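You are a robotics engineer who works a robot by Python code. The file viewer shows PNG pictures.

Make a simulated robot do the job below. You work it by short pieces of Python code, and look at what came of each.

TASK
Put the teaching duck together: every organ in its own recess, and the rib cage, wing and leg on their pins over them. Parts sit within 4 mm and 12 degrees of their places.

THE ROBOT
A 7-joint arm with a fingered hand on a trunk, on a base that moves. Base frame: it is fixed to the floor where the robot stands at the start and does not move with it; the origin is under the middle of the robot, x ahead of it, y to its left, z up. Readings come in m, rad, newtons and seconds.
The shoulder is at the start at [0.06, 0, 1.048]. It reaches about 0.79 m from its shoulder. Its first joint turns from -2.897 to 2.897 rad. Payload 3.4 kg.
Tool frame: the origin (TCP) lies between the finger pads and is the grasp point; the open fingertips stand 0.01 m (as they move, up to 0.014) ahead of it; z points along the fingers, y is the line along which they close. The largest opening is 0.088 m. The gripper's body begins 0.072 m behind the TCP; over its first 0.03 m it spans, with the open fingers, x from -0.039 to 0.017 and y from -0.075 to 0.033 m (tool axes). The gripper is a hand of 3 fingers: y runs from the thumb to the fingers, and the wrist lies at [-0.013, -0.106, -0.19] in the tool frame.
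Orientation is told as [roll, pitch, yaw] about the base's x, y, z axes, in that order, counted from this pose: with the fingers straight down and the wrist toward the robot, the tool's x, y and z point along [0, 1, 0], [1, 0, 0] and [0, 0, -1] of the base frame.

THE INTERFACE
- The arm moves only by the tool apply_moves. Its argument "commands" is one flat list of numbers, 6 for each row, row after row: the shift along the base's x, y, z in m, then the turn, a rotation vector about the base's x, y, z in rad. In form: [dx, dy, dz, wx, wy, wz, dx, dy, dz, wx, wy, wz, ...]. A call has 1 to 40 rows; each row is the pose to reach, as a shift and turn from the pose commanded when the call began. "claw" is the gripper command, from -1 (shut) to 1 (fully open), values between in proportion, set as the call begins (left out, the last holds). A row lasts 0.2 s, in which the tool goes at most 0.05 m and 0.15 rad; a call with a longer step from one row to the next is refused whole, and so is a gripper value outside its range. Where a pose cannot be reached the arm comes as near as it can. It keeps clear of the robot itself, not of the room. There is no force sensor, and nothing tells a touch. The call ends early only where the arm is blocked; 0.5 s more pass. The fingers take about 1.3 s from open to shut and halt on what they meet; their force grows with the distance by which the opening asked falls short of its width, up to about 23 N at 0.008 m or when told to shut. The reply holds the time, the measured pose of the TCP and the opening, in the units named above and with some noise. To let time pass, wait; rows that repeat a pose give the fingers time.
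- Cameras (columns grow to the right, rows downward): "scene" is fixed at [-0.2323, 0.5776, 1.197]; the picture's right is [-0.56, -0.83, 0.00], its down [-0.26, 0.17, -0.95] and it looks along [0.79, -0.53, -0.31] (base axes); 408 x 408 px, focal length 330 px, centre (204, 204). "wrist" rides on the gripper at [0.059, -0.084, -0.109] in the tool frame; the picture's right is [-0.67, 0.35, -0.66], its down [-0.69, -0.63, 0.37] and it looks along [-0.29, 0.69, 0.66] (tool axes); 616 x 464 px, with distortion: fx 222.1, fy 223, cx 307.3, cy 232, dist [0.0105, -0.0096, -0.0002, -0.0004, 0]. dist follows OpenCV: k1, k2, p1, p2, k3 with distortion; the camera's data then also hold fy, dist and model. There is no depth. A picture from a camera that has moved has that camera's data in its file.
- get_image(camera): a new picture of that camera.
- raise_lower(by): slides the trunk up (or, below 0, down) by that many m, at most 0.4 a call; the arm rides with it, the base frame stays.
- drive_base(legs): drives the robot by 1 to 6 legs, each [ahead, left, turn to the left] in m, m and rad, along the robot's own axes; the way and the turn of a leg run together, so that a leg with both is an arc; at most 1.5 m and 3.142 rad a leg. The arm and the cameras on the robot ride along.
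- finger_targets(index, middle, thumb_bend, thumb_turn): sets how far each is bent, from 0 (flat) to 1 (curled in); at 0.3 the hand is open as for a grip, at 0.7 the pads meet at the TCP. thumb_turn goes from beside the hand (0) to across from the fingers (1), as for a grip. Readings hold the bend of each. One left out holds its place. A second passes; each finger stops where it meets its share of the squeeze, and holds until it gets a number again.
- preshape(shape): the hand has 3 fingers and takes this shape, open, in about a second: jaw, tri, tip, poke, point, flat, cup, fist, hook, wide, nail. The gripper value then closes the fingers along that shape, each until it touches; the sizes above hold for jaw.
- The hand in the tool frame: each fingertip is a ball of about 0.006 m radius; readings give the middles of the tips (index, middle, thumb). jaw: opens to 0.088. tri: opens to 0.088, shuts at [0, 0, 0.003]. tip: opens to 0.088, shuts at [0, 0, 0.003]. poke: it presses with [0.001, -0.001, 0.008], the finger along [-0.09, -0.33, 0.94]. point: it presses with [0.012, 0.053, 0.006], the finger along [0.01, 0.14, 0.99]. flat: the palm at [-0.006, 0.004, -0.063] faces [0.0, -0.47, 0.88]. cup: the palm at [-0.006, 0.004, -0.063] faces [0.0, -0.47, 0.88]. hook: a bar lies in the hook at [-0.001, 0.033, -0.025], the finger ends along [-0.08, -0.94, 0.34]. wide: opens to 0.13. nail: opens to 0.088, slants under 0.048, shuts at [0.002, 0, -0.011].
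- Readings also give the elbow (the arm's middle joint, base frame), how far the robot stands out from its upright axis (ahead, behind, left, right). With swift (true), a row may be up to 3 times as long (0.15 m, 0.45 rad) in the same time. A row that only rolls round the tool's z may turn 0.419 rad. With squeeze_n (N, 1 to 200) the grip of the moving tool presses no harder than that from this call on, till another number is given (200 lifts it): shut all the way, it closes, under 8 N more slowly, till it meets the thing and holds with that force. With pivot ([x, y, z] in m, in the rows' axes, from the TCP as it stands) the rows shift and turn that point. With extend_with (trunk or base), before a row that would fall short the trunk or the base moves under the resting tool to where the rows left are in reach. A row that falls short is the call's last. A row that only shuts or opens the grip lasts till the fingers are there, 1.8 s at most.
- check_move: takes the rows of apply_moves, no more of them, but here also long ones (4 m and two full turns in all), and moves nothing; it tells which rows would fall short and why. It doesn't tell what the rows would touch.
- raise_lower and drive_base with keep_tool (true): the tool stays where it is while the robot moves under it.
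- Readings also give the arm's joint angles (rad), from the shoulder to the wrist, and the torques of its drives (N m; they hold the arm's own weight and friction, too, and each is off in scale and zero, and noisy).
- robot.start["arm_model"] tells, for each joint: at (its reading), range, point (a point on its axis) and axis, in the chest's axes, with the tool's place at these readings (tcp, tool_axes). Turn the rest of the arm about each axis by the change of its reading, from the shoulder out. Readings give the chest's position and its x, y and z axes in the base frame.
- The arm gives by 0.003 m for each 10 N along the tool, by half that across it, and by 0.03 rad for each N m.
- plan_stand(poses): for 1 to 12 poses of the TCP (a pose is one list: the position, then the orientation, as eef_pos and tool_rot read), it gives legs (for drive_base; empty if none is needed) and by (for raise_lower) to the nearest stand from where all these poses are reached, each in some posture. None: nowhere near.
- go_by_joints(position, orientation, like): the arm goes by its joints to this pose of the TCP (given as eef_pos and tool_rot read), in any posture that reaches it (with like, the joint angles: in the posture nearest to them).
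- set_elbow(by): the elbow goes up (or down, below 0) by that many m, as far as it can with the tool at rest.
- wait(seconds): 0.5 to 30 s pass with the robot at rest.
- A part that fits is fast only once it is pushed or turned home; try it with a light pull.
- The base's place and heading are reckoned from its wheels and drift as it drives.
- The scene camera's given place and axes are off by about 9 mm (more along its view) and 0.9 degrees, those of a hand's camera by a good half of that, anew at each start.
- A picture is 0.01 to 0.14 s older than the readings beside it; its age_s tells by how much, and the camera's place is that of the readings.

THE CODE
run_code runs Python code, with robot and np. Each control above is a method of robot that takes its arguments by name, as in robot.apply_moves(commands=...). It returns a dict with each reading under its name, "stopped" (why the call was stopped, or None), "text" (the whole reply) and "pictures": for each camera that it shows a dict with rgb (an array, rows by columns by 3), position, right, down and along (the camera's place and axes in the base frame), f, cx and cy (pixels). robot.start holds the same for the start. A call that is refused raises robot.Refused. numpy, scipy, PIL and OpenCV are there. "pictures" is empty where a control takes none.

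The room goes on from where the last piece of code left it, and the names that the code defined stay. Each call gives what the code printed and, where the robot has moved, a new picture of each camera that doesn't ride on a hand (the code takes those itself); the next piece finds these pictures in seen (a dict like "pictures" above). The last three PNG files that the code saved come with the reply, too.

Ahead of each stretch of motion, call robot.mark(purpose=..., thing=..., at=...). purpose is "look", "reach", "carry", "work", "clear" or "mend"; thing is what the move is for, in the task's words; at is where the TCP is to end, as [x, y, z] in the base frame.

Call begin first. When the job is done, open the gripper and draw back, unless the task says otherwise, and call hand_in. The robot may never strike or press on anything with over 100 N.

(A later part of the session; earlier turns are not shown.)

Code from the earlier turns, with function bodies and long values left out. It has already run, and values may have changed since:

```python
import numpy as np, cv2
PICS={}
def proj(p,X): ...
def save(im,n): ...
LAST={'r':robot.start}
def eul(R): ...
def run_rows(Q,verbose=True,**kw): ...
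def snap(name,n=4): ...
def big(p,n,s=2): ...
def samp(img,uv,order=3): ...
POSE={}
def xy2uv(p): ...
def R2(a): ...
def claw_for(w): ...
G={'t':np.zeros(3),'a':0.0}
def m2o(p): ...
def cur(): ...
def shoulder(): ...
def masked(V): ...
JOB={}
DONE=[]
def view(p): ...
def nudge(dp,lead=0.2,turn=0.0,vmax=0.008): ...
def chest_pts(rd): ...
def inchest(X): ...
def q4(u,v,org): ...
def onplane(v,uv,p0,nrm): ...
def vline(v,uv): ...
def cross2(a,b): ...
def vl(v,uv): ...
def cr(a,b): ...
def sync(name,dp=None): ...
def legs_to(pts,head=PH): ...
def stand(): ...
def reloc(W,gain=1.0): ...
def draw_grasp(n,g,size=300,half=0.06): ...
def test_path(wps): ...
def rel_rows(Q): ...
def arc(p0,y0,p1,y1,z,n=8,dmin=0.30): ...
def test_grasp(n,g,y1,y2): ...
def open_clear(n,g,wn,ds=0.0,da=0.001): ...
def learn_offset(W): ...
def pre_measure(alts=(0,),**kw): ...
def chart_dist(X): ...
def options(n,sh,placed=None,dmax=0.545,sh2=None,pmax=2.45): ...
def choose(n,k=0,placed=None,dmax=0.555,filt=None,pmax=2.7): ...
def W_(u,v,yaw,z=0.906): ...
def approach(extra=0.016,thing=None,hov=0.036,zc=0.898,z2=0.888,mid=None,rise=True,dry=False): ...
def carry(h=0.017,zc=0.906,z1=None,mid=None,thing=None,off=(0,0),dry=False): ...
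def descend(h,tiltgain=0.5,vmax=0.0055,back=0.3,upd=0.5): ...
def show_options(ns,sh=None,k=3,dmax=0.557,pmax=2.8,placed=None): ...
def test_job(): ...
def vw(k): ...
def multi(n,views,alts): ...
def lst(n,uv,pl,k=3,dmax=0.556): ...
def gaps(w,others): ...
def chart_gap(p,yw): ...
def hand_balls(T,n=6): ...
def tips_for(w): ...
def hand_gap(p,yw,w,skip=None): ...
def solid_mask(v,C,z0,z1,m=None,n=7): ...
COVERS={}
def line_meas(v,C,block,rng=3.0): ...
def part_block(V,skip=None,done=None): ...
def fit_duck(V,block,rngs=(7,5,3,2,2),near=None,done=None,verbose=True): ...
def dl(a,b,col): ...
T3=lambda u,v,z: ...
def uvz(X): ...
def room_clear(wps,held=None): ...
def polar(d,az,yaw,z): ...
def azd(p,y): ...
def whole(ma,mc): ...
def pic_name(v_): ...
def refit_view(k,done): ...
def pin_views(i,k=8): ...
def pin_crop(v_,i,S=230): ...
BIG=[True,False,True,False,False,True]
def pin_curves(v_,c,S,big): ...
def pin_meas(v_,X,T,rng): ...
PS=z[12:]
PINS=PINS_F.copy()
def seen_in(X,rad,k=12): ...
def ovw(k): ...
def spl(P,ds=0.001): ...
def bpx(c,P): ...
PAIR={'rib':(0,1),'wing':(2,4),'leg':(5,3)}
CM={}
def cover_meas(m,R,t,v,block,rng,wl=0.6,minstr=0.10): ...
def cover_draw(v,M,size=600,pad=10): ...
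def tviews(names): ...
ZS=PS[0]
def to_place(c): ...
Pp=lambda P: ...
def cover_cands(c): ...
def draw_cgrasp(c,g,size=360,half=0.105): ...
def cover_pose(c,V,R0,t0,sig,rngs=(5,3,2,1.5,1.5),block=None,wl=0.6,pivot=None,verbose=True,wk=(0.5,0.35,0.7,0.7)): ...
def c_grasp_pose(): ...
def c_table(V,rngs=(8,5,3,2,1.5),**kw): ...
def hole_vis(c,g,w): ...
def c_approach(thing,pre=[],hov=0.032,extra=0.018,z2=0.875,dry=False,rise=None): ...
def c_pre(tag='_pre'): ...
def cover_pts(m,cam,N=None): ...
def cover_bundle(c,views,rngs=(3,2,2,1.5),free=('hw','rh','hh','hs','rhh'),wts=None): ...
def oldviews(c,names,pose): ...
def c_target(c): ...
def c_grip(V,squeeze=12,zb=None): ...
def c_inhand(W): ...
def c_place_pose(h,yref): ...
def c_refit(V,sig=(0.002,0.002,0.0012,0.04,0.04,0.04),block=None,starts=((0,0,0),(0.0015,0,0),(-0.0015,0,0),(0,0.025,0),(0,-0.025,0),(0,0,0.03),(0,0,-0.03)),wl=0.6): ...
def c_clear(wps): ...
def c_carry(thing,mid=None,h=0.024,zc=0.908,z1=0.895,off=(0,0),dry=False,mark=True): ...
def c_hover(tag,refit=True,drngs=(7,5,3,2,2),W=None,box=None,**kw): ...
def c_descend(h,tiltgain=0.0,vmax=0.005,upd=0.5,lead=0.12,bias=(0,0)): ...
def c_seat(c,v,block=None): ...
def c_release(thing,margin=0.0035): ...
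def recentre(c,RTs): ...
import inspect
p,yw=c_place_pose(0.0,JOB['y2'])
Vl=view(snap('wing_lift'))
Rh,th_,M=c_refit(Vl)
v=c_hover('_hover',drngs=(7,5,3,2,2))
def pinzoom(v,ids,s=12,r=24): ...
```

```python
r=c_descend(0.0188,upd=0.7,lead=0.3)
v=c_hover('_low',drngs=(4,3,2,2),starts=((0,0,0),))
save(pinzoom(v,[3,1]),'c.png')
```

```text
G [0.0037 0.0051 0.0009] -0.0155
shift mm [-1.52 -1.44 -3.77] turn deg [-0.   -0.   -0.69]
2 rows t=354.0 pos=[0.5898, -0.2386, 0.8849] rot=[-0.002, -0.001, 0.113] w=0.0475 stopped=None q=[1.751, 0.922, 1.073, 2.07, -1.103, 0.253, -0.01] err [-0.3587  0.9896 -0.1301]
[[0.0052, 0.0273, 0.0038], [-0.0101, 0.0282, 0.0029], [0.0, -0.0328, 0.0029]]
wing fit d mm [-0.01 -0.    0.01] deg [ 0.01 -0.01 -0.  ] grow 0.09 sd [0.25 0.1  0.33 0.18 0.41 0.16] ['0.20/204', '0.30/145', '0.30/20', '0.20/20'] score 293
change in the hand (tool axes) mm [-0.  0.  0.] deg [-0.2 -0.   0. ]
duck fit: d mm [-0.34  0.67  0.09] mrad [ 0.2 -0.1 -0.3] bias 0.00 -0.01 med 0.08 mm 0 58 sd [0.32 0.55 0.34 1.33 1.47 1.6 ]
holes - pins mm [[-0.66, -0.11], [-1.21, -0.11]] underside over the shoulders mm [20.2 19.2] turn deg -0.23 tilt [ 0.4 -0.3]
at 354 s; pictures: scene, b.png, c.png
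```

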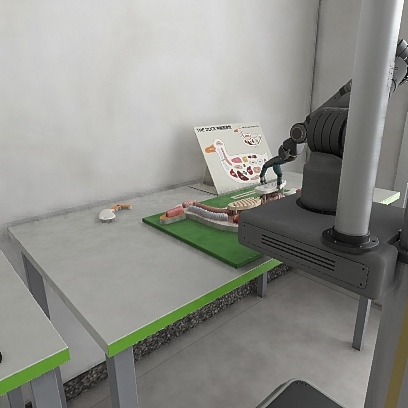

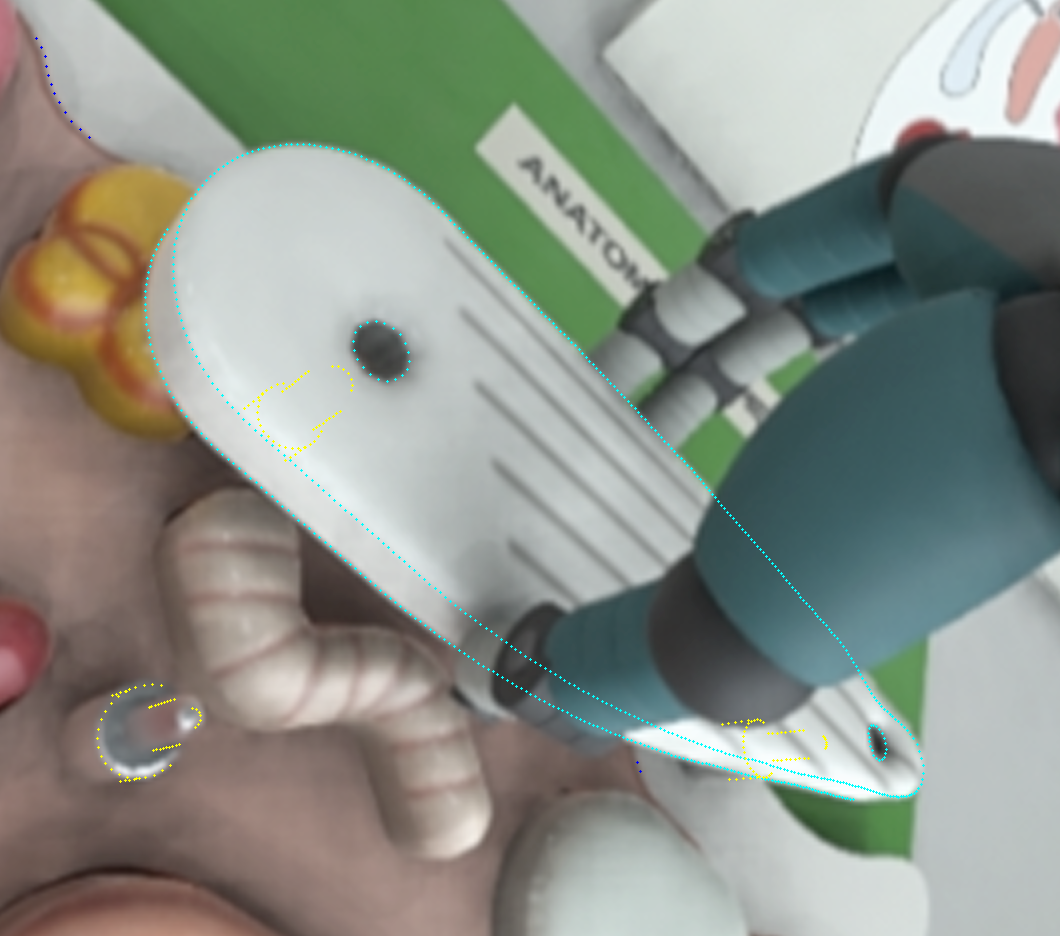

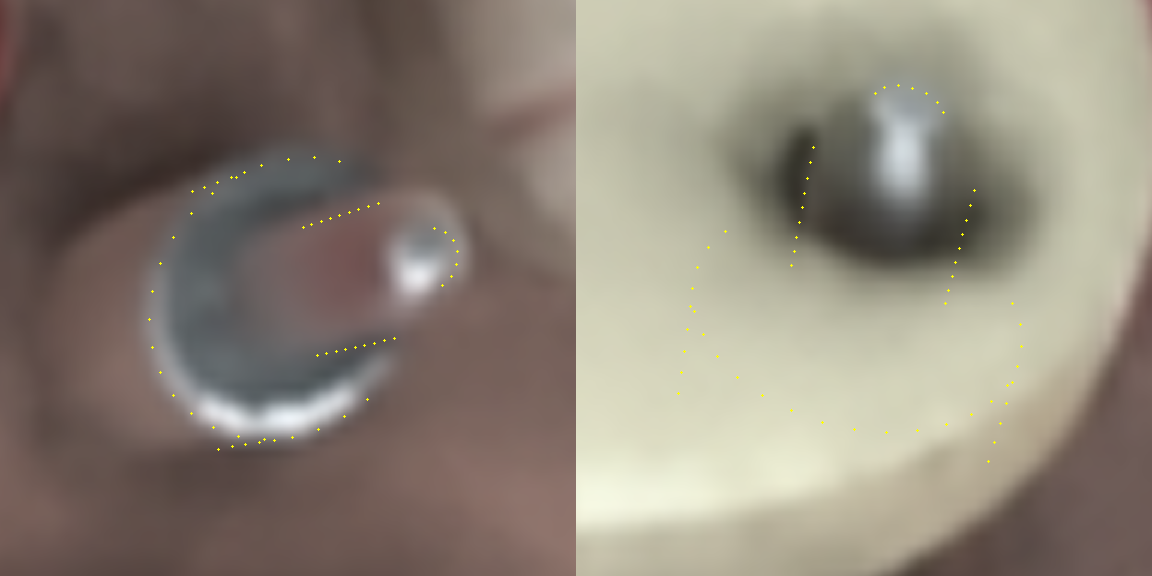

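```python
r=c_descend(0.0105,upd=0.3,lead=0.05,vmax=0.004)
v=c_hover('_in',drngs=(4,3,2,2),starts=((0,0,0),(0,0,0.03),(0,0,-0.03)))
```

```text
G [0.0038 0.0048 0.0009] -0.0154
shift mm [ 0.85  0.1  -8.66] turn deg [-0.   -0.    0.23]
4 rows t=355.1 pos=[0.5895, -0.2386, 0.876] rot=[-0.002, -0.001, 0.113] w=0.0475 stopped=None q=[1.723, 0.927, 1.037, 2.061, -1.115, 0.23, 0.003] err [-1.5064  0.9006 -0.372 ]
[[0.0052, 0.0273, 0.0038], [-0.0101, 0.0282, 0.0029], [-0.001, -0.0326, 0.0026]]
wing fit d mm [-0.03 -0.    0.05] deg [0.   0.03 0.02] grow 0.10 sd [0.26 0.09 0.34 0.16 0.37 0.17] ['0.10/226', '0.20/141', '0.30/20', '0.30/20'] score 318
change in the hand (tool axes) mm [ 0.4 -0.2 -0.1] deg [ 0.3  2.5 -0.6]
duck fit: d mm [-0.05  0.24  0.29] mrad [ 0.5 -0.1 -0.4] bias 0.00 -0.01 med 0.06 mm 0 28 sd [0.39 0.67 0.41 1.37 1.5  2.09]
holes - pins mm [[-0.29, 0.63], [0.34, 1.1]] underside over the shoulders mm [13.9  7.2] turn deg 0.34 tilt [ 1.1 -2.8]
at 355 s; pictures: scene, b.png
```

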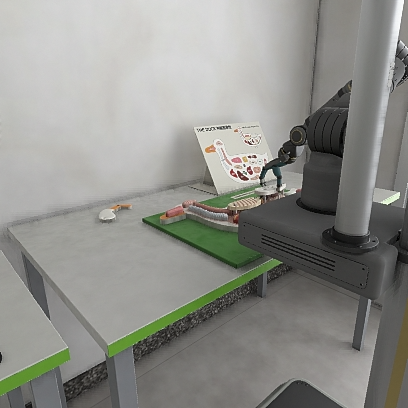

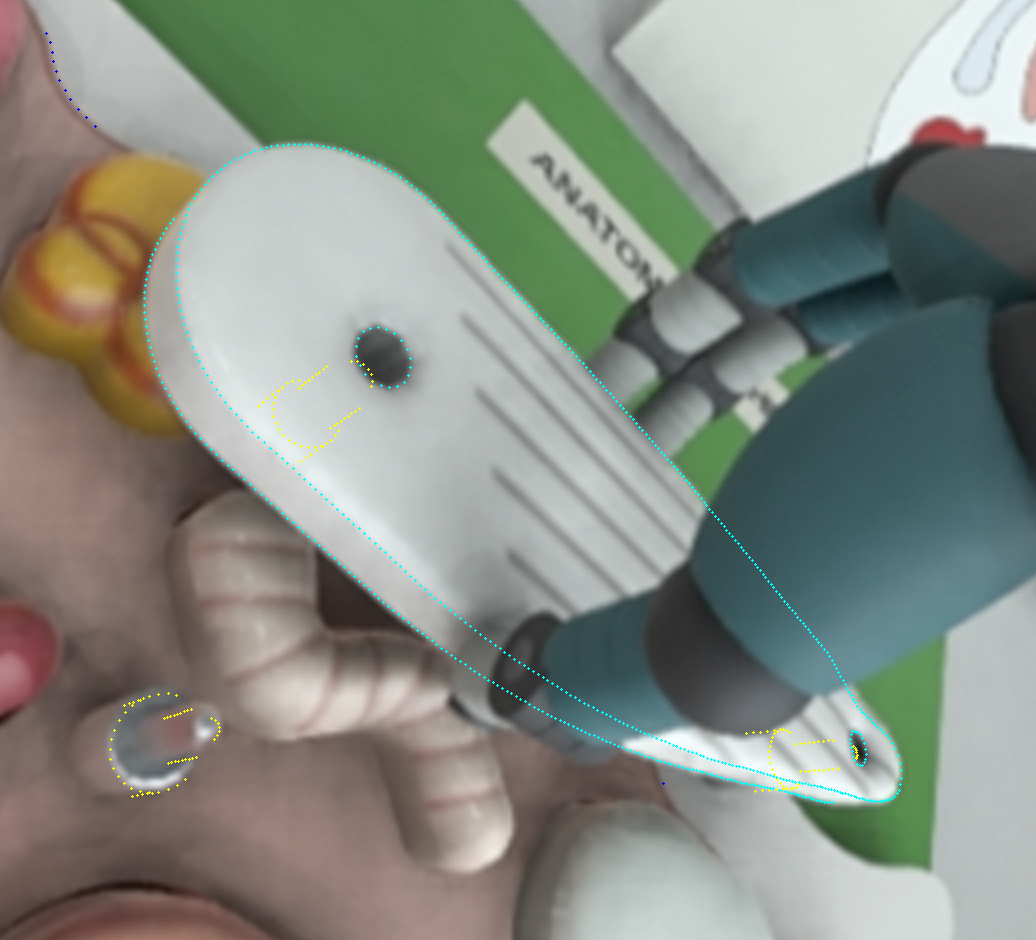

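```python
save(pinzoom(v,[3,1]),'c.png')
Vlow=view(PICS['wing_low']);Vhov=view(PICS['wing_hover'])
print(list(PICS)[-8:]);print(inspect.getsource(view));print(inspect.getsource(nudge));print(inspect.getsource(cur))
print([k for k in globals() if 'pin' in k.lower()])
big(v['rgb'],'a.png')
```

```text
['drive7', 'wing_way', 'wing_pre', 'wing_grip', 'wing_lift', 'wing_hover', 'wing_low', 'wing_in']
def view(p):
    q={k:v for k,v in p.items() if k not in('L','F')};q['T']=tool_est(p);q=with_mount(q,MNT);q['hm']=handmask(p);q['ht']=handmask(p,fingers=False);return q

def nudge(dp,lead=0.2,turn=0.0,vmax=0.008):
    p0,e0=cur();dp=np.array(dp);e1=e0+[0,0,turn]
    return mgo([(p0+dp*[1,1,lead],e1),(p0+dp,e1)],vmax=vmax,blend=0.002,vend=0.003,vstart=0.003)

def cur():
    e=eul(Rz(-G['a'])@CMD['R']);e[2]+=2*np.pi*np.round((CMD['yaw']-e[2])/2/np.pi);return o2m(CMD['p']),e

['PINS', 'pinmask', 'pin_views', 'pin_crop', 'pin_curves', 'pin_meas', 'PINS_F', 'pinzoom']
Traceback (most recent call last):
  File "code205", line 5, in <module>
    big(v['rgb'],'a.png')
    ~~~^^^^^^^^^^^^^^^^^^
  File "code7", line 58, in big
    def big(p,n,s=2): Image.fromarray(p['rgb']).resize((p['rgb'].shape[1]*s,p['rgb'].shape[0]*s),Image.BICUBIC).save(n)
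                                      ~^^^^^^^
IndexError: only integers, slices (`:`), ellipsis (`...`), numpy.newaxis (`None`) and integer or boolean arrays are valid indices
at 355 s; pictures: c.png
```

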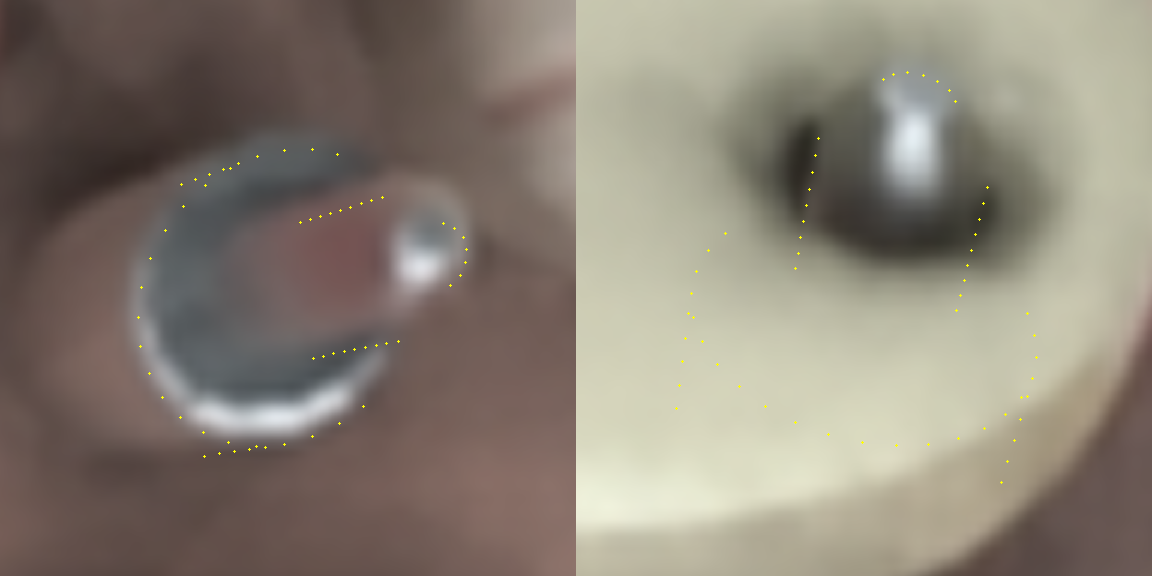

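```python
print(PS)
big(v,'a.png')
```

```text
[0.8529 0.006  0.0041 0.0028 0.866  0.8698 0.0015]
at 355 s; pictures: a.png
```

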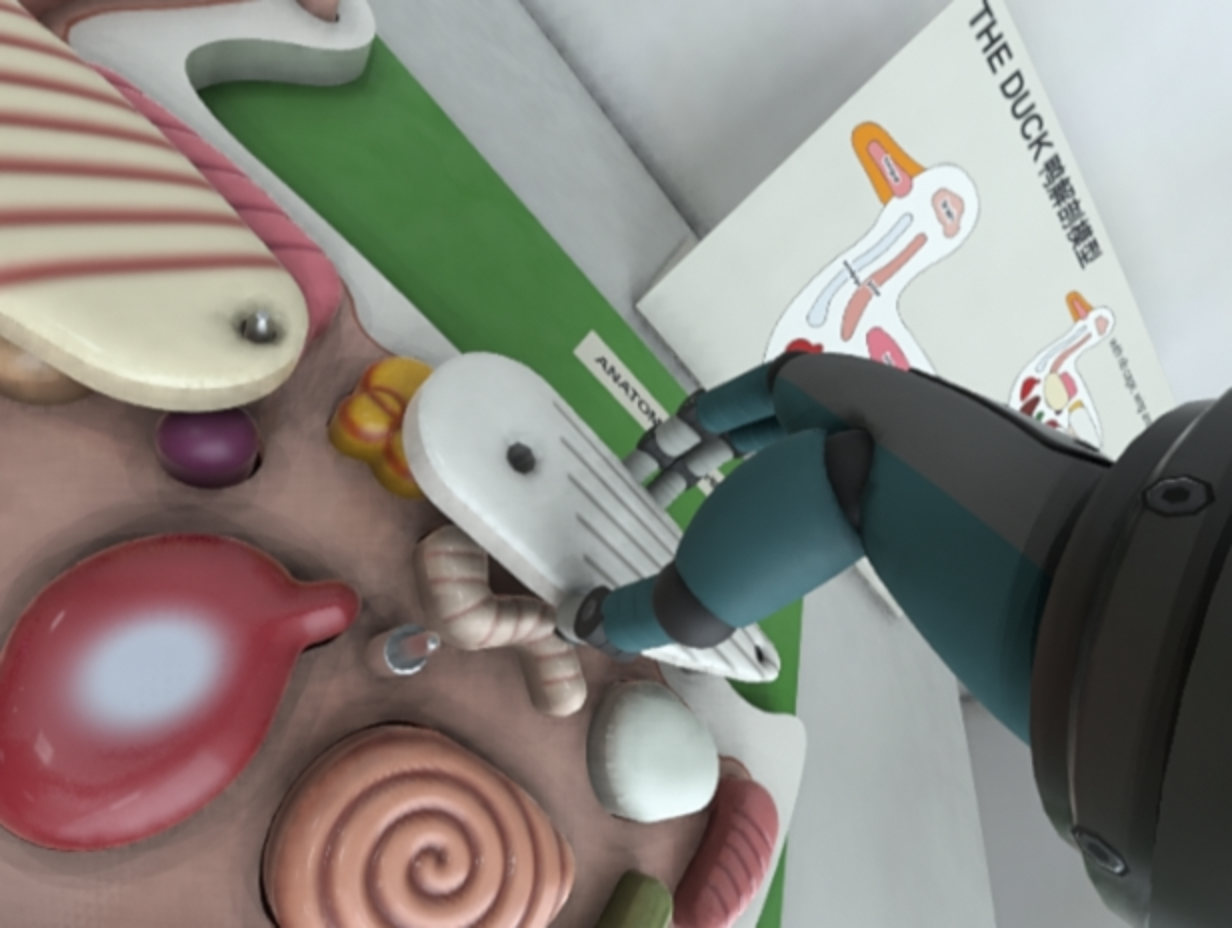

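```python
src=inspect.getsource(fit_duck)
src=src.replace("def fit_duck(V,block,rngs=(7,5,3,2,2),near=None,done=None,verbose=True):","def fit_duck(V,block,rngs=(7,5,3,2,2),near=None,done=None,verbose=True,pins=True):")
src=src.replace("        def f(z):\n","""        PX=np.zeros((0,3));PE=np.zeros((0,2));PN=np.zeros((0,2));PW=np.zeros(0)
        if pins and rng<=3:
            for i in range(6):
                Xp,Tp,Kp=pin_curves(v,PINS[i],PS,BIG[i]);D=Xp[0]-v['position']
                if D@np.array(v['along'])/np.linalg.norm(D)<0.5: continue
                cov=any(i in PAIR[c_] for c_ in PAIR if c_ in done);kp=(Kp==3) if cov else (Kp!=2);U=proj(v,Xp)
                kp&=(U[:,0]>4)&(U[:,0]<611)&(U[:,1]>4)&(U[:,1]<459)
                if not cov: kp&=samp(block,U,0)==0
                if kp.sum()<4: continue
                e_,n_,w_=pin_meas(v,Xp[kp],Tp[kp],min(rng,2));PX=np.vstack([PX,Xp[kp]]);PE=np.vstack([PE,e_]);PN=np.vstack([PN,n_]);PW=np.r_[PW,w_/0.4]
        def f(z):
""")
src=src.replace("return np.r_[r,z[:6]","rp=((proj(VV(z),PX)-PE)*PN).sum(1)*PW if len(PX) else np.zeros(0);rp=np.sign(rp)*np.sqrt(np.log1p(rp*rp))*0.5\n            return np.r_[r,rp,z[:6]")
src=src.replace("(~K).sum(),K.sum(),","(~K).sum(),K.sum(),'pin pts',int((PW>0).sum()),")
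fit_duck_old=fit_duck;exec(src)
def holes_now(name,Rh,th,pins=True):
    V=view(PICS[name]);c=JOB['n'];m=CM[c];pt,Rt=V['T'];R,t=Rt@Rh,Rt@th+pt;bl=part_block(V);mk=np.zeros((464,616),np.uint8)
    for z in (0,0.005,0.011,0.014): cv2.fillPoly(mk,[proj(V,np.c_[m['C'],np.full(len(m['C']),z)]@R.T+t).round().astype(np.int32)],255)
    bl|=cv2.dilate(mk,np.ones((5,5),np.uint8));v,X,E=fit_duck(V,bl,(4,3,2,2,2),pins=pins);pt,Rt=v['T'];R,t=Rt@Rh,Rt@th+pt
    for z in (0,0.003,0.008): print(z,(((np.c_[m['H'],[z,z]]@R.T+t)-np.c_[PINS[list(PAIR[c])],[ZS,ZS]])*1000).round(2).tolist())
    print('TCP',pt.round(4),eul(Rt).round(4))
    return v
print(samp(part_block(JOB['V']),proj(v,np.r_[PINS[3],ZS][None]),0))
v2=holes_now('wing_in',JOB['Rh'],JOB['th'])
save(pinzoom(v2,[3,1]),'c.png')
v3=holes_now('wing_low',Rh,th_);v3=holes_now('wing_hover',Rh,th_);print(cur())
```

```text
[255]
duck fit: d mm [-0.06  0.22  0.27] mrad [ 0.5 -0.1 -0.4] bias 0.00 -0.01 med 0.09 mm 0 29 pin pts 7 sd [0.32 0.32 0.39 1.13 1.46 1.39]
0 [[-0.31, 0.61, 13.89], [0.33, 1.08, 7.13]]
0.003 [[-0.25, 0.46, 16.89], [0.38, 0.94, 10.13]]
0.008 [[-0.15, 0.21, 21.88], [0.48, 0.69, 15.12]]
TCP [ 0.591  -0.2337  0.8756] [ 0.0007 -0.0003  0.1283]
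duck fit: d mm [-0.27  0.43  0.11] mrad [ 0.2 -0.1 -0.2] bias 0.00 -0.01 med 0.08 mm 0 58 pin pts 7 sd [0.27 0.29 0.34 1.08 1.42 1.07]
0 [[-0.53, 0.18, 20.21], [-2.13, -0.09, 19.52]]
0.003 [[-0.5, 0.17, 23.21], [-2.1, -0.1, 22.52]]
0.008 [[-0.44, 0.16, 28.21], [-2.05, -0.11, 27.52]]
TCP [ 0.59   -0.2343  0.884 ] [-0.0008 -0.0002  0.1286]
duck fit: d mm [ 0.41  0.17 -0.21] mrad [-0.4  0.1 -0.3] bias 0.00 -0.00 med 0.06 mm 0 62 pin pts 7 sd [0.24 0.28 0.3  1.06 1.42 1.04]
0 [[1.32, 1.8, 23.62], [1.6, 2.0, 22.9]]
0.003 [[1.36, 1.79, 26.62], [1.64, 1.99, 25.9]]
0.008 [[1.42, 1.78, 31.62], [1.7, 1.98, 30.9]]
TCP [ 0.5925 -0.2324  0.8874] [-0.0007  0.0017  0.1437]
(array([ 0.5909, -0.2352,  0.8755]), array([0.    , 0.    , 0.1335]))
at 355 s; pictures: c.png
```

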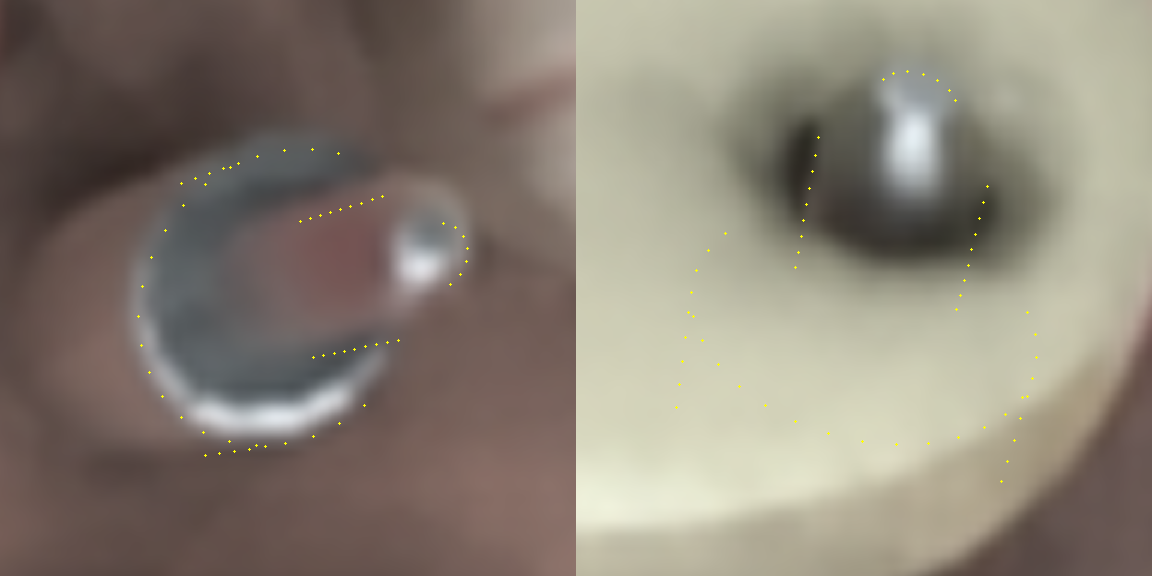

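```python
src2=src.replace("if not cov: kp&=samp(block,U,0)==0","if 'pb' in V: kp&=samp(V['pb'],U,0)==0")
exec(src2)
def held_mask(V,c,Rh,th):
    m=CM[c];pt,Rt=V['T'];R,t=Rt@Rh,Rt@th+pt;mk=np.zeros((464,616),np.uint8)
    for z in (0,0.005,0.011,0.014): cv2.fillPoly(mk,[proj(V,np.c_[m['C'],np.full(len(m['C']),z)]@R.T+t).round().astype(np.int32)],255)
    return cv2.dilate(mk,np.ones((5,5),np.uint8))
def holes_now(name,Rh,th,pins=True):
    V=view(PICS[name]);c=JOB['n'];m=CM[c];V['pb']=held_mask(V,c,Rh,th);bl=part_block(V)|V['pb']
    v,X,E=fit_duck(V,bl,(4,3,2,2,2),pins=pins);pt,Rt=v['T'];R,t=Rt@Rh,Rt@th+pt
    for z in (0,0.003,0.008): print(z,(((np.c_[m['H'],[z,z]]@R.T+t)-np.c_[PINS[list(PAIR[c])],[ZS,ZS]])*1000).round(2).tolist())
    print('TCP',pt.round(4),eul(Rt).round(4))
    return v
v2=holes_now('wing_in',JOB['Rh'],JOB['th'])
v3=holes_now('wing_low',Rh,th_);v4=holes_now('wing_hover',Rh,th_);print(cur())
save(np.vstack([pinzoom(x,[3,1],s=9) for x in (v2,v3,v4)]),'c.png')
```

```text
duck fit: d mm [-0.24 -0.33  0.53] mrad [0.9 0.  0.6] bias 0.00 -0.03 med 0.10 mm 0 30 pin pts 54 sd [0.14 0.12 0.27 1.13 1.42 1.23]
0 [[-0.52, 0.05, 14.18], [0.24, 0.56, 7.36]]
0.003 [[-0.46, -0.1, 17.17], [0.29, 0.41, 10.36]]
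0.008 [[-0.37, -0.35, 22.16], [0.39, 0.16, 15.35]]
TCP [ 0.5908 -0.2343  0.8759] [ 0.0011 -0.0003  0.1293]
duck fit: d mm [-0.32  0.13  0.25] mrad [ 0.4 -0.   0.5] bias 0.00 -0.02 med 0.06 mm 0 57 pin pts 54 sd [0.14 0.11 0.28 1.13 1.39 0.92]
0 [[-0.61, -0.13, 20.36], [-2.13, -0.38, 19.64]]
0.003 [[-0.58, -0.14, 23.36], [-2.1, -0.39, 22.64]]
0.008 [[-0.53, -0.15, 28.36], [-2.04, -0.4, 27.64]]
TCP [ 0.5899 -0.2346  0.8841] [-0.0006 -0.0001  0.1293]
duck fit: d mm [ 0.31 -0.19 -0.15] mrad [0.3 0.1 0.4] bias 0.00 0.01 med 0.07 mm 0 62 pin pts 61 sd [0.13 0.12 0.25 1.05 1.41 0.91]
0 [[1.2, 1.44, 23.71], [1.57, 1.66, 22.9]]
0.003 [[1.23, 1.43, 26.71], [1.6, 1.65, 25.9]]
0.008 [[1.3, 1.41, 31.71], [1.67, 1.64, 30.9]]
TCP [ 0.5924 -0.2328  0.8874] [-0.0001  0.0016  0.1444]
(array([ 0.5909, -0.2352,  0.8755]), array([0.    , 0.    , 0.1335]))
at 355 s; pictures: c.png
```

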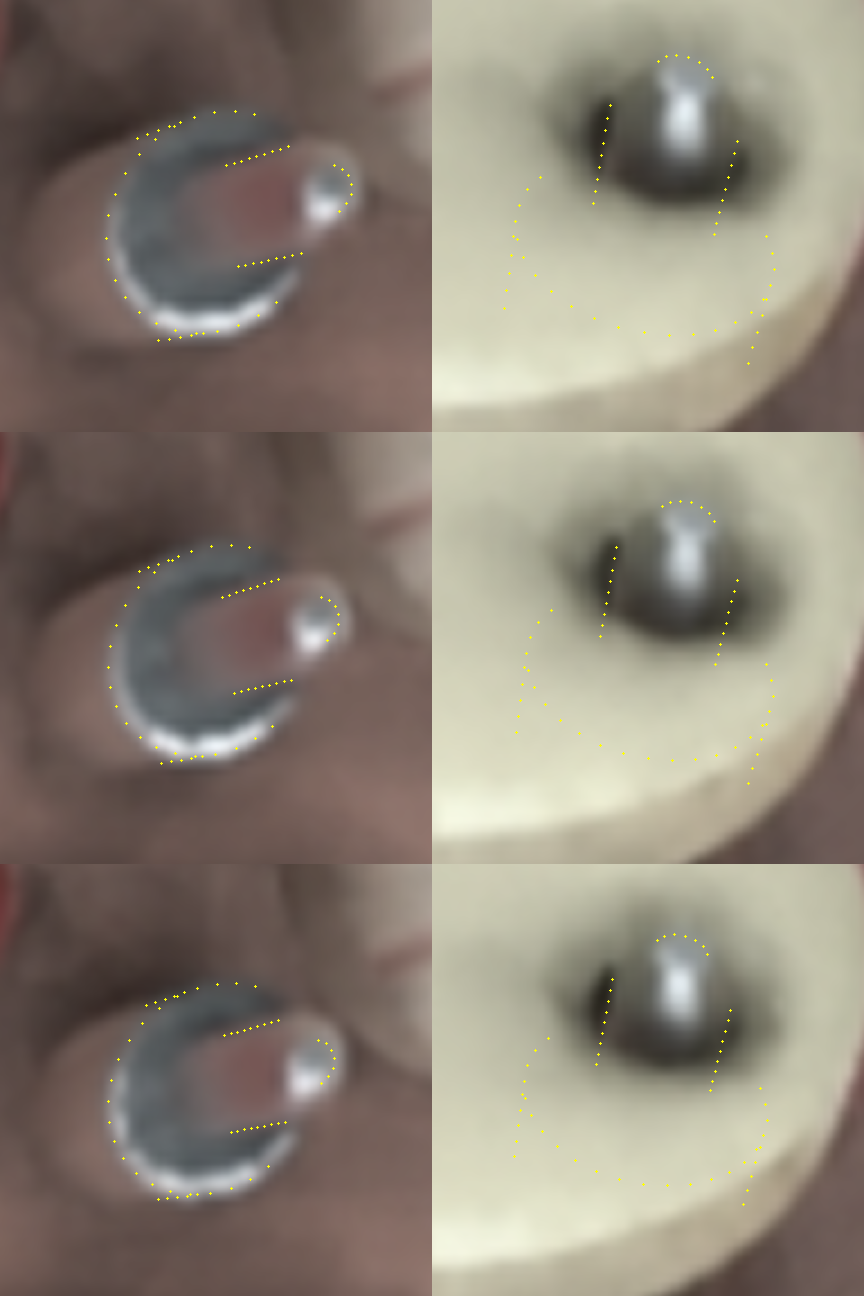

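```python
s=inspect.getsource(c_hover)
s=s.replace("bl|=cv2.dilate(mk,np.ones((5,5),np.uint8));","V['pb']=cv2.dilate(mk,np.ones((5,5),np.uint8));bl|=V['pb'];")
exec(s)
r=nudge([0.0008,-0.0001,-0.004],lead=0.05,turn=-0.005,vmax=0.003)
v=c_hover('_in2',drngs=(4,3,2,2),starts=((0,0,0),(0,0,0.03),(0,0,-0.03)));print(r['fingertips'])
```

```text
2 rows t=355.9 pos=[0.5911, -0.2407, 0.8723] rot=[-0.002, -0.001, 0.113] w=0.047 stopped=None q=[1.721, 0.942, 1.037, 2.056, -1.157, 0.232, 0.031] err [-0.7048 -1.0871 -0.072 ]
wing fit d mm [ 0.01  0.   -0.01] deg [-0.01 -0.04 -0.02] grow 0.09 sd [0.25 0.09 0.33 0.17 0.37 0.16] ['0.10/233', '0.20/135', '0.20/20', '0.10/18'] score 320
change in the hand (tool axes) mm [ 0.6 -0.2 -0. ] deg [-0.5 -0.7  0. ]
duck fit: d mm [0.44 0.66 0.35] mrad [ 0.2 -0.3  0.6] bias -0.00 0.05 med 0.17 mm 0 16 pin pts 54 sd [0.16 0.15 0.41 1.46 1.45 1.6 ]
holes - pins mm [[-0.29, 0.01], [0.37, 0.4]] underside over the shoulders mm [9. 4.] turn deg 0.33 tilt [ 0.5 -2.2]
[[0.0058, 0.0276, 0.0027], [-0.0089, 0.0277, 0.0033], [0.0007, -0.0333, 0.0031]]
at 356 s; pictures: scene, b.png
```

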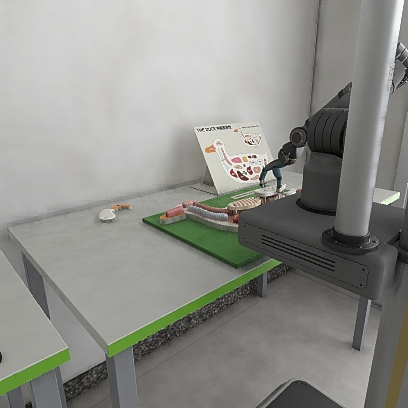

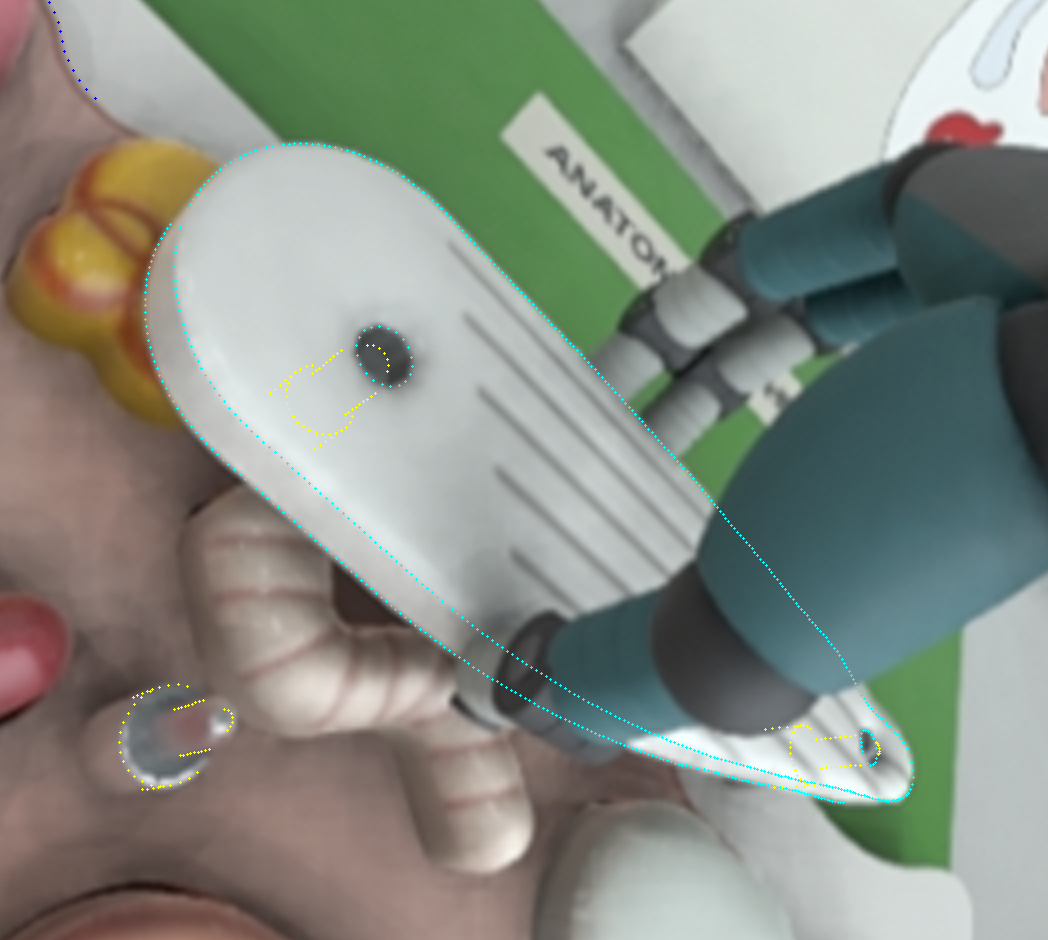

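```python
r=nudge([0.0,0.0004,-0.0074],lead=0.2,vmax=0.004)
v=c_hover('_seat',drngs=(4,3,2,2),starts=((0,0,0),(0,0,0.03),(0,0,-0.03),(0,0.025,0),(0,-0.025,0)));print(r['fingertips'])
```

```text
2 rows t=356.6 pos=[0.591, -0.2385, 0.8657] rot=[-0.002, -0.001, 0.113] w=0.047 stopped=None q=[1.695, 0.942, 1.002, 2.053, -1.171, 0.208, 0.047] err [-0.8109  0.713   0.728 ]
wing fit d mm [-0.   -0.02  0.03] deg [0.01 0.11 0.06] grow 0.09 sd [0.27 0.12 0.38 0.2  0.39 0.2 ] ['0.10/241', '0.20/140', '0.90/11', '0.20/19'] score 331
change in the hand (tool axes) mm [-0.3 -0.3 -0.2] deg [ 0.3 -1.7 -0.2]
duck fit: d mm [-0.04  0.07  0.33] mrad [ 0.3  0.  -0.4] bias 0.00 -0.00 med 0.07 mm 0 17 pin pts 54 sd [0.14 0.13 0.31 1.43 1.43 1.52]
holes - pins mm [[-0.68, 0.04], [0.26, 0.42]] underside over the shoulders mm [1.9 0.6] turn deg 0.45 tilt [ 0.6 -0.4]
[[0.0058, 0.0276, 0.0027], [-0.0089, 0.0277, 0.0033], [0.0, -0.0333, 0.0016]]
at 357 s; pictures: scene, b.png
```

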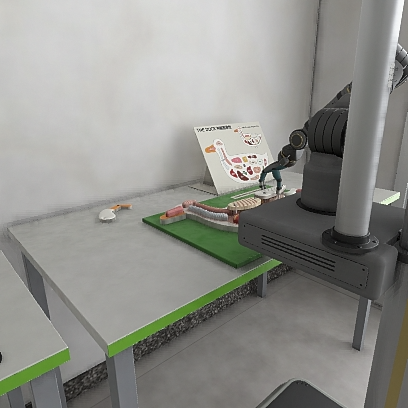

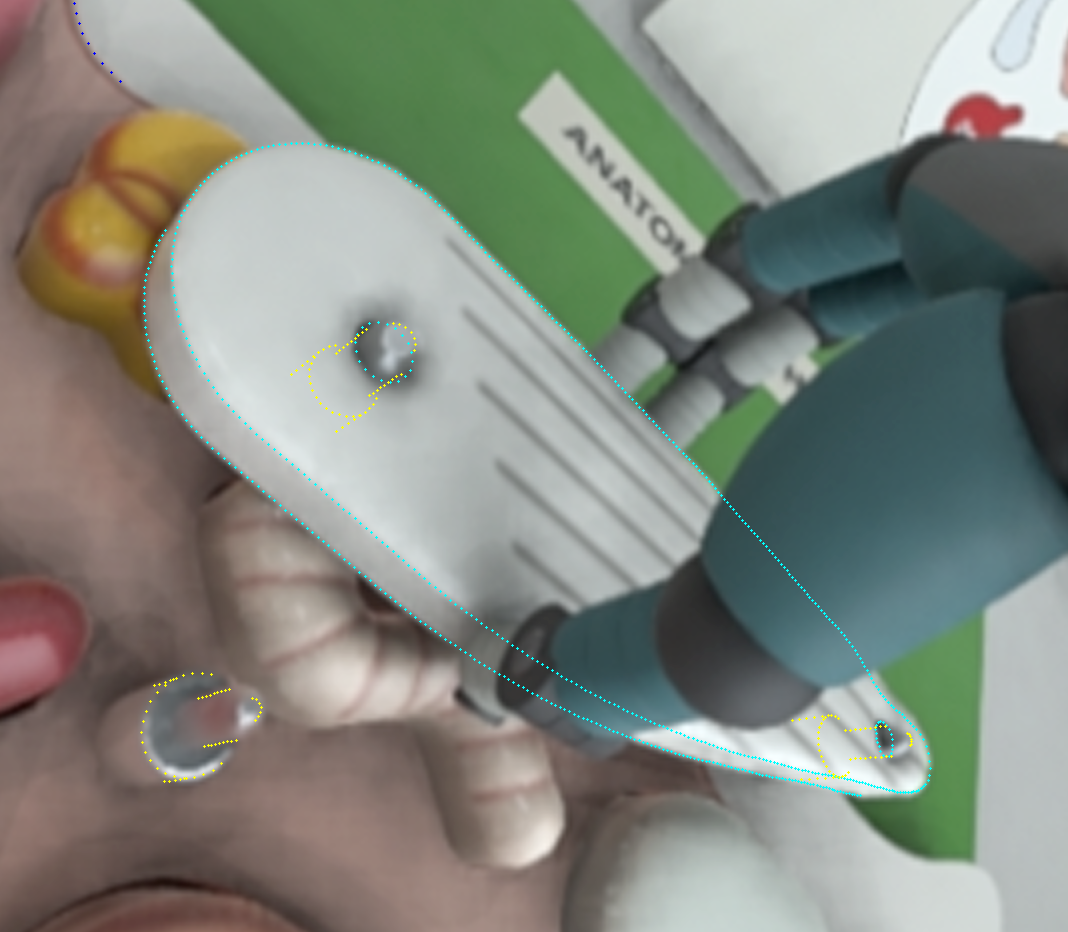

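```python
r=nudge([0.0003,0.0,-0.0017],lead=0.5,vmax=0.003)
v=c_hover('_seat2',drngs=(4,3,2,2),starts=((0,0,0),(0,0,0.02),(0,0,-0.02)));print(r['fingertips'])
```

```text
1 rows t=357.2 pos=[0.5911, -0.2391, 0.8662] rot=[-0.003, -0.001, 0.113] w=0.0475 stopped=None q=[1.689, 0.941, 0.995, 2.051, -1.173, 0.202, 0.051] err [-1.0109  0.1176  2.928 ]
wing fit d mm [-0.02 -0.    0.02] deg [0.01 0.01 0.01] grow 0.10 sd [0.27 0.12 0.38 0.2  0.39 0.2 ] ['0.10/231', '0.20/140', '0.95/12', '0.30/18'] score 323
change in the hand (tool axes) mm [-0.1 -0.2 -0.5] deg [ 0.  -0.  -0.1]
duck fit: d mm [ 0.65 -0.15  0.3 ] mrad [ 0.4  0.2 -0.6] bias 0.00 -0.02 med 0.05 mm 0 16 pin pts 54 sd [0.15 0.14 0.34 1.44 1.43 1.57]
holes - pins mm [[-0.65, -0.07], [0.36, 0.32]] underside over the shoulders mm [1.6 0.6] turn deg 0.48 tilt [ 0.6 -0.3]
[[0.0058, 0.0276, 0.0027], [-0.0089, 0.0277, 0.0033], [0.0, -0.0333, 0.0016]]
at 357 s; pictures: scene, b.png
```

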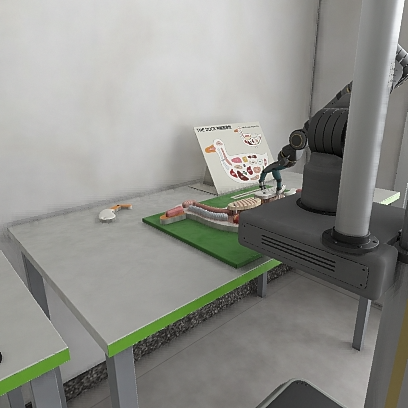

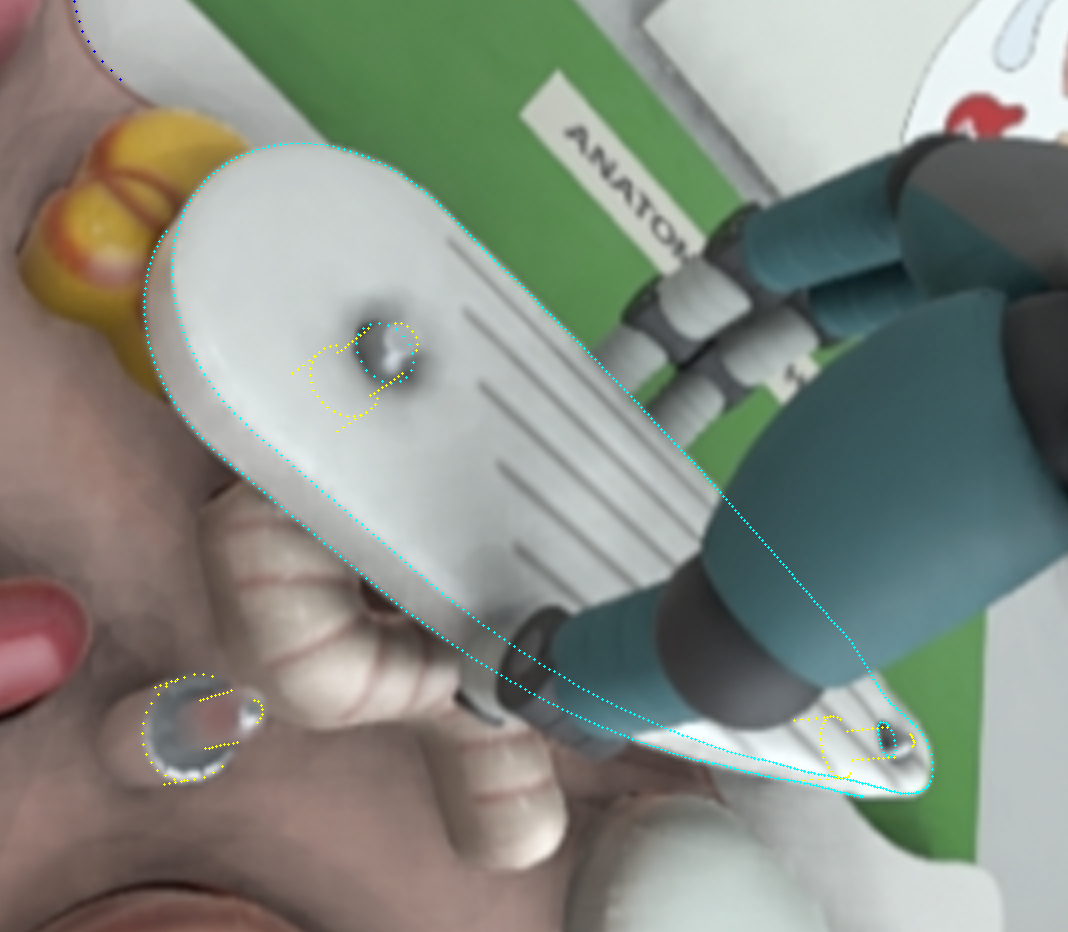

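```python
def c_release2(thing,margin=0.0035,dz=0.002):
    c=JOB['n'];T=np.array(LAST['r']['fingertips']);mid=((T[0,1]+T[1,1])/2+T[2,1])/2;wt=max(JOB['g']['w'],LAST['r']['width']+0.003);p0,e0=cur()
    robot.mark(purpose='clear',thing=thing,at=m2o(p0+[0,0,0.05]).tolist())
    r=run_rows(np.array([np.r_[m2o(p0+[0,0,dz*k]),e0+[0,0,G['a']]] for k in (0.5,1,1)]),claw=claw_for(wt+2*margin+2*abs(mid)));print(r['fingertips'])
    if c not in DONE: DONE.append(c)
    th,tp=c_target(c);COVERS[c]=(CM[c]['C']@R2(th).T+tp,ZS,ZS+0.015)
    V=view(snap(c+'_rel'));V['pb']=np.zeros((464,616),np.uint8);v,_,_=fit_duck(V,part_block(V),(3,2,2));M=c_seat(c,v);save(cover_draw(v,M,800),'c.png');return v
v=c_release2('wing');big(v,'a.png')
```

```text
3 rows t=358.3 pos=[0.5912, -0.239, 0.866] rot=[-0.002, -0.001, 0.113] w=0.0655 stopped=None q=[1.691, 0.941, 0.997, 2.051, -1.173, 0.202, 0.051] err [-0.9109  0.2176  0.728 ]
[[0.0059, 0.0386, 0.0029], [-0.0085, 0.0375, 0.0032], [0.0006, -0.0412, 0.0026]]
duck fit: d mm [ 0.62 -0.11  0.06] mrad [ 0.6  0.1 -0.4] bias -0.00 -0.01 med 0.05 mm 0 16 pin pts 66 sd [0.13 0.12 0.24 1.35 1.42 1.48]
wing seat: holes - pins mm [[-0.5, 0.0], [0.2, 0.4]] over shoulders mm [1.4 0.6] tilt [ 0.4 -0.3] sd [0.3  0.11 0.39]
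at 358 s; pictures: scene, c.png, a.png
```

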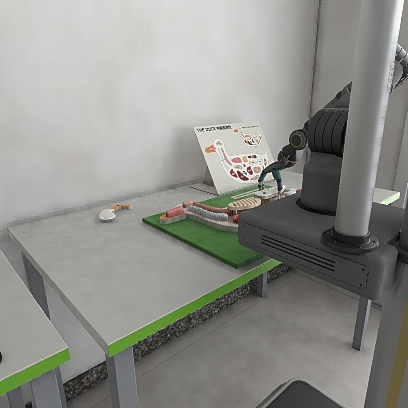

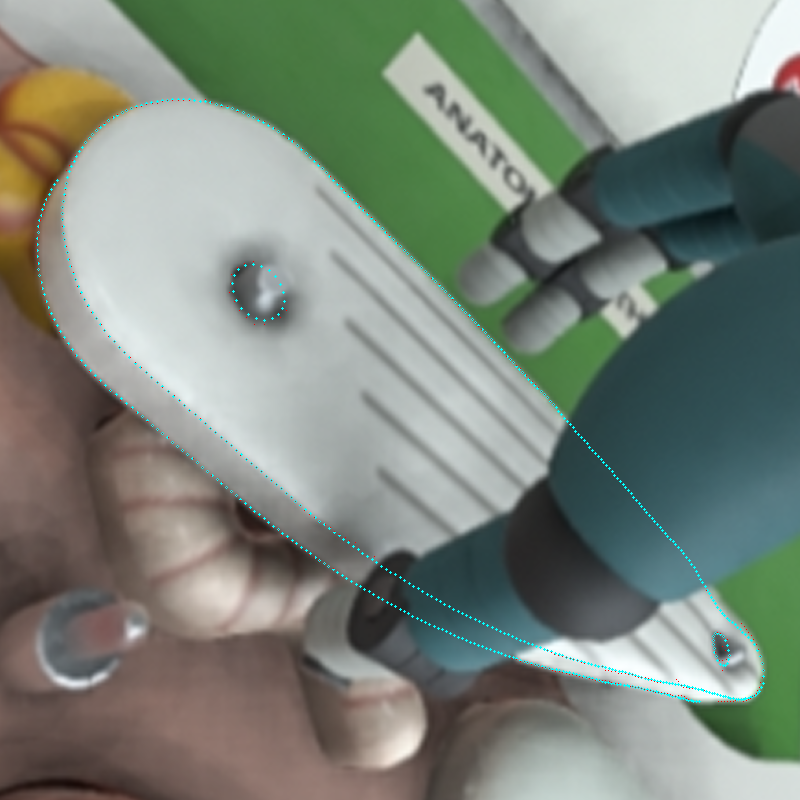

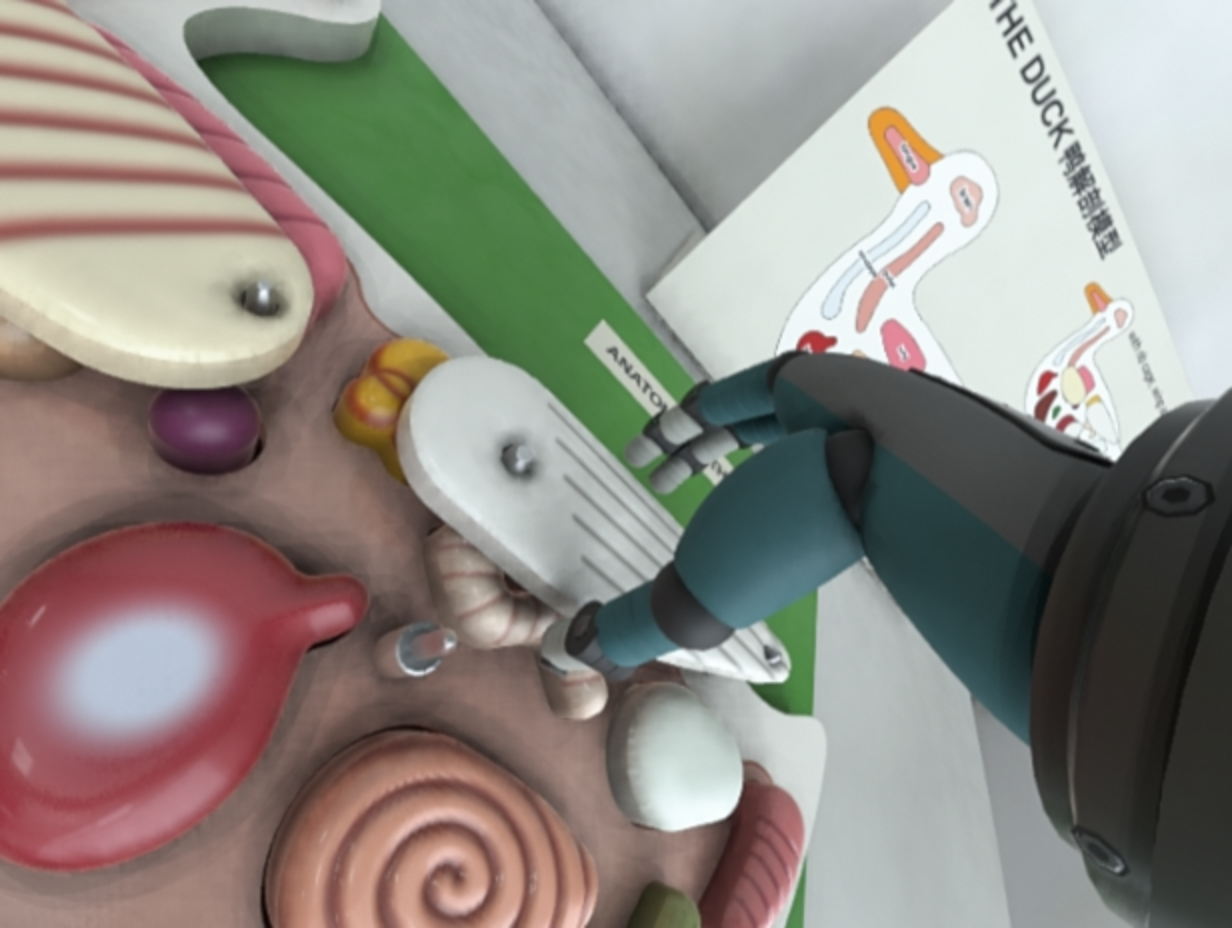

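```python
print(stand(),xy2uv(cur()[0][:2]),POSE['leg'],CM['leg'].keys(),LAST['r']['joints'] if 'joints' in LAST['r'] else LAST['r'].keys())
```

```text
(array([-0.16  , -0.0296]), np.float64(0.1394), 1.1095) [ 0.2516 -0.2727] [0.8507 0.2668 2.201 ] dict_keys(['C', 'H', 'r', 'hw', 'rr', 'rh', 'hh', 'hs', 'rhh']) dict_keys(['stopped', 'text', 'time', 'eef_pos', 'tool_rot', 'width', 'shape', 'bend', 'fingertips', 'joint angles', 'joint torques', 'elbow', "joints allow a turn about the tool's z of", 'trunk travel left (down, up)', 'robot x, y, heading', 'stands out', 'chest position', 'chest axes', 'pictures'])
at 358 s; pictures: none, as the robot has not moved
```

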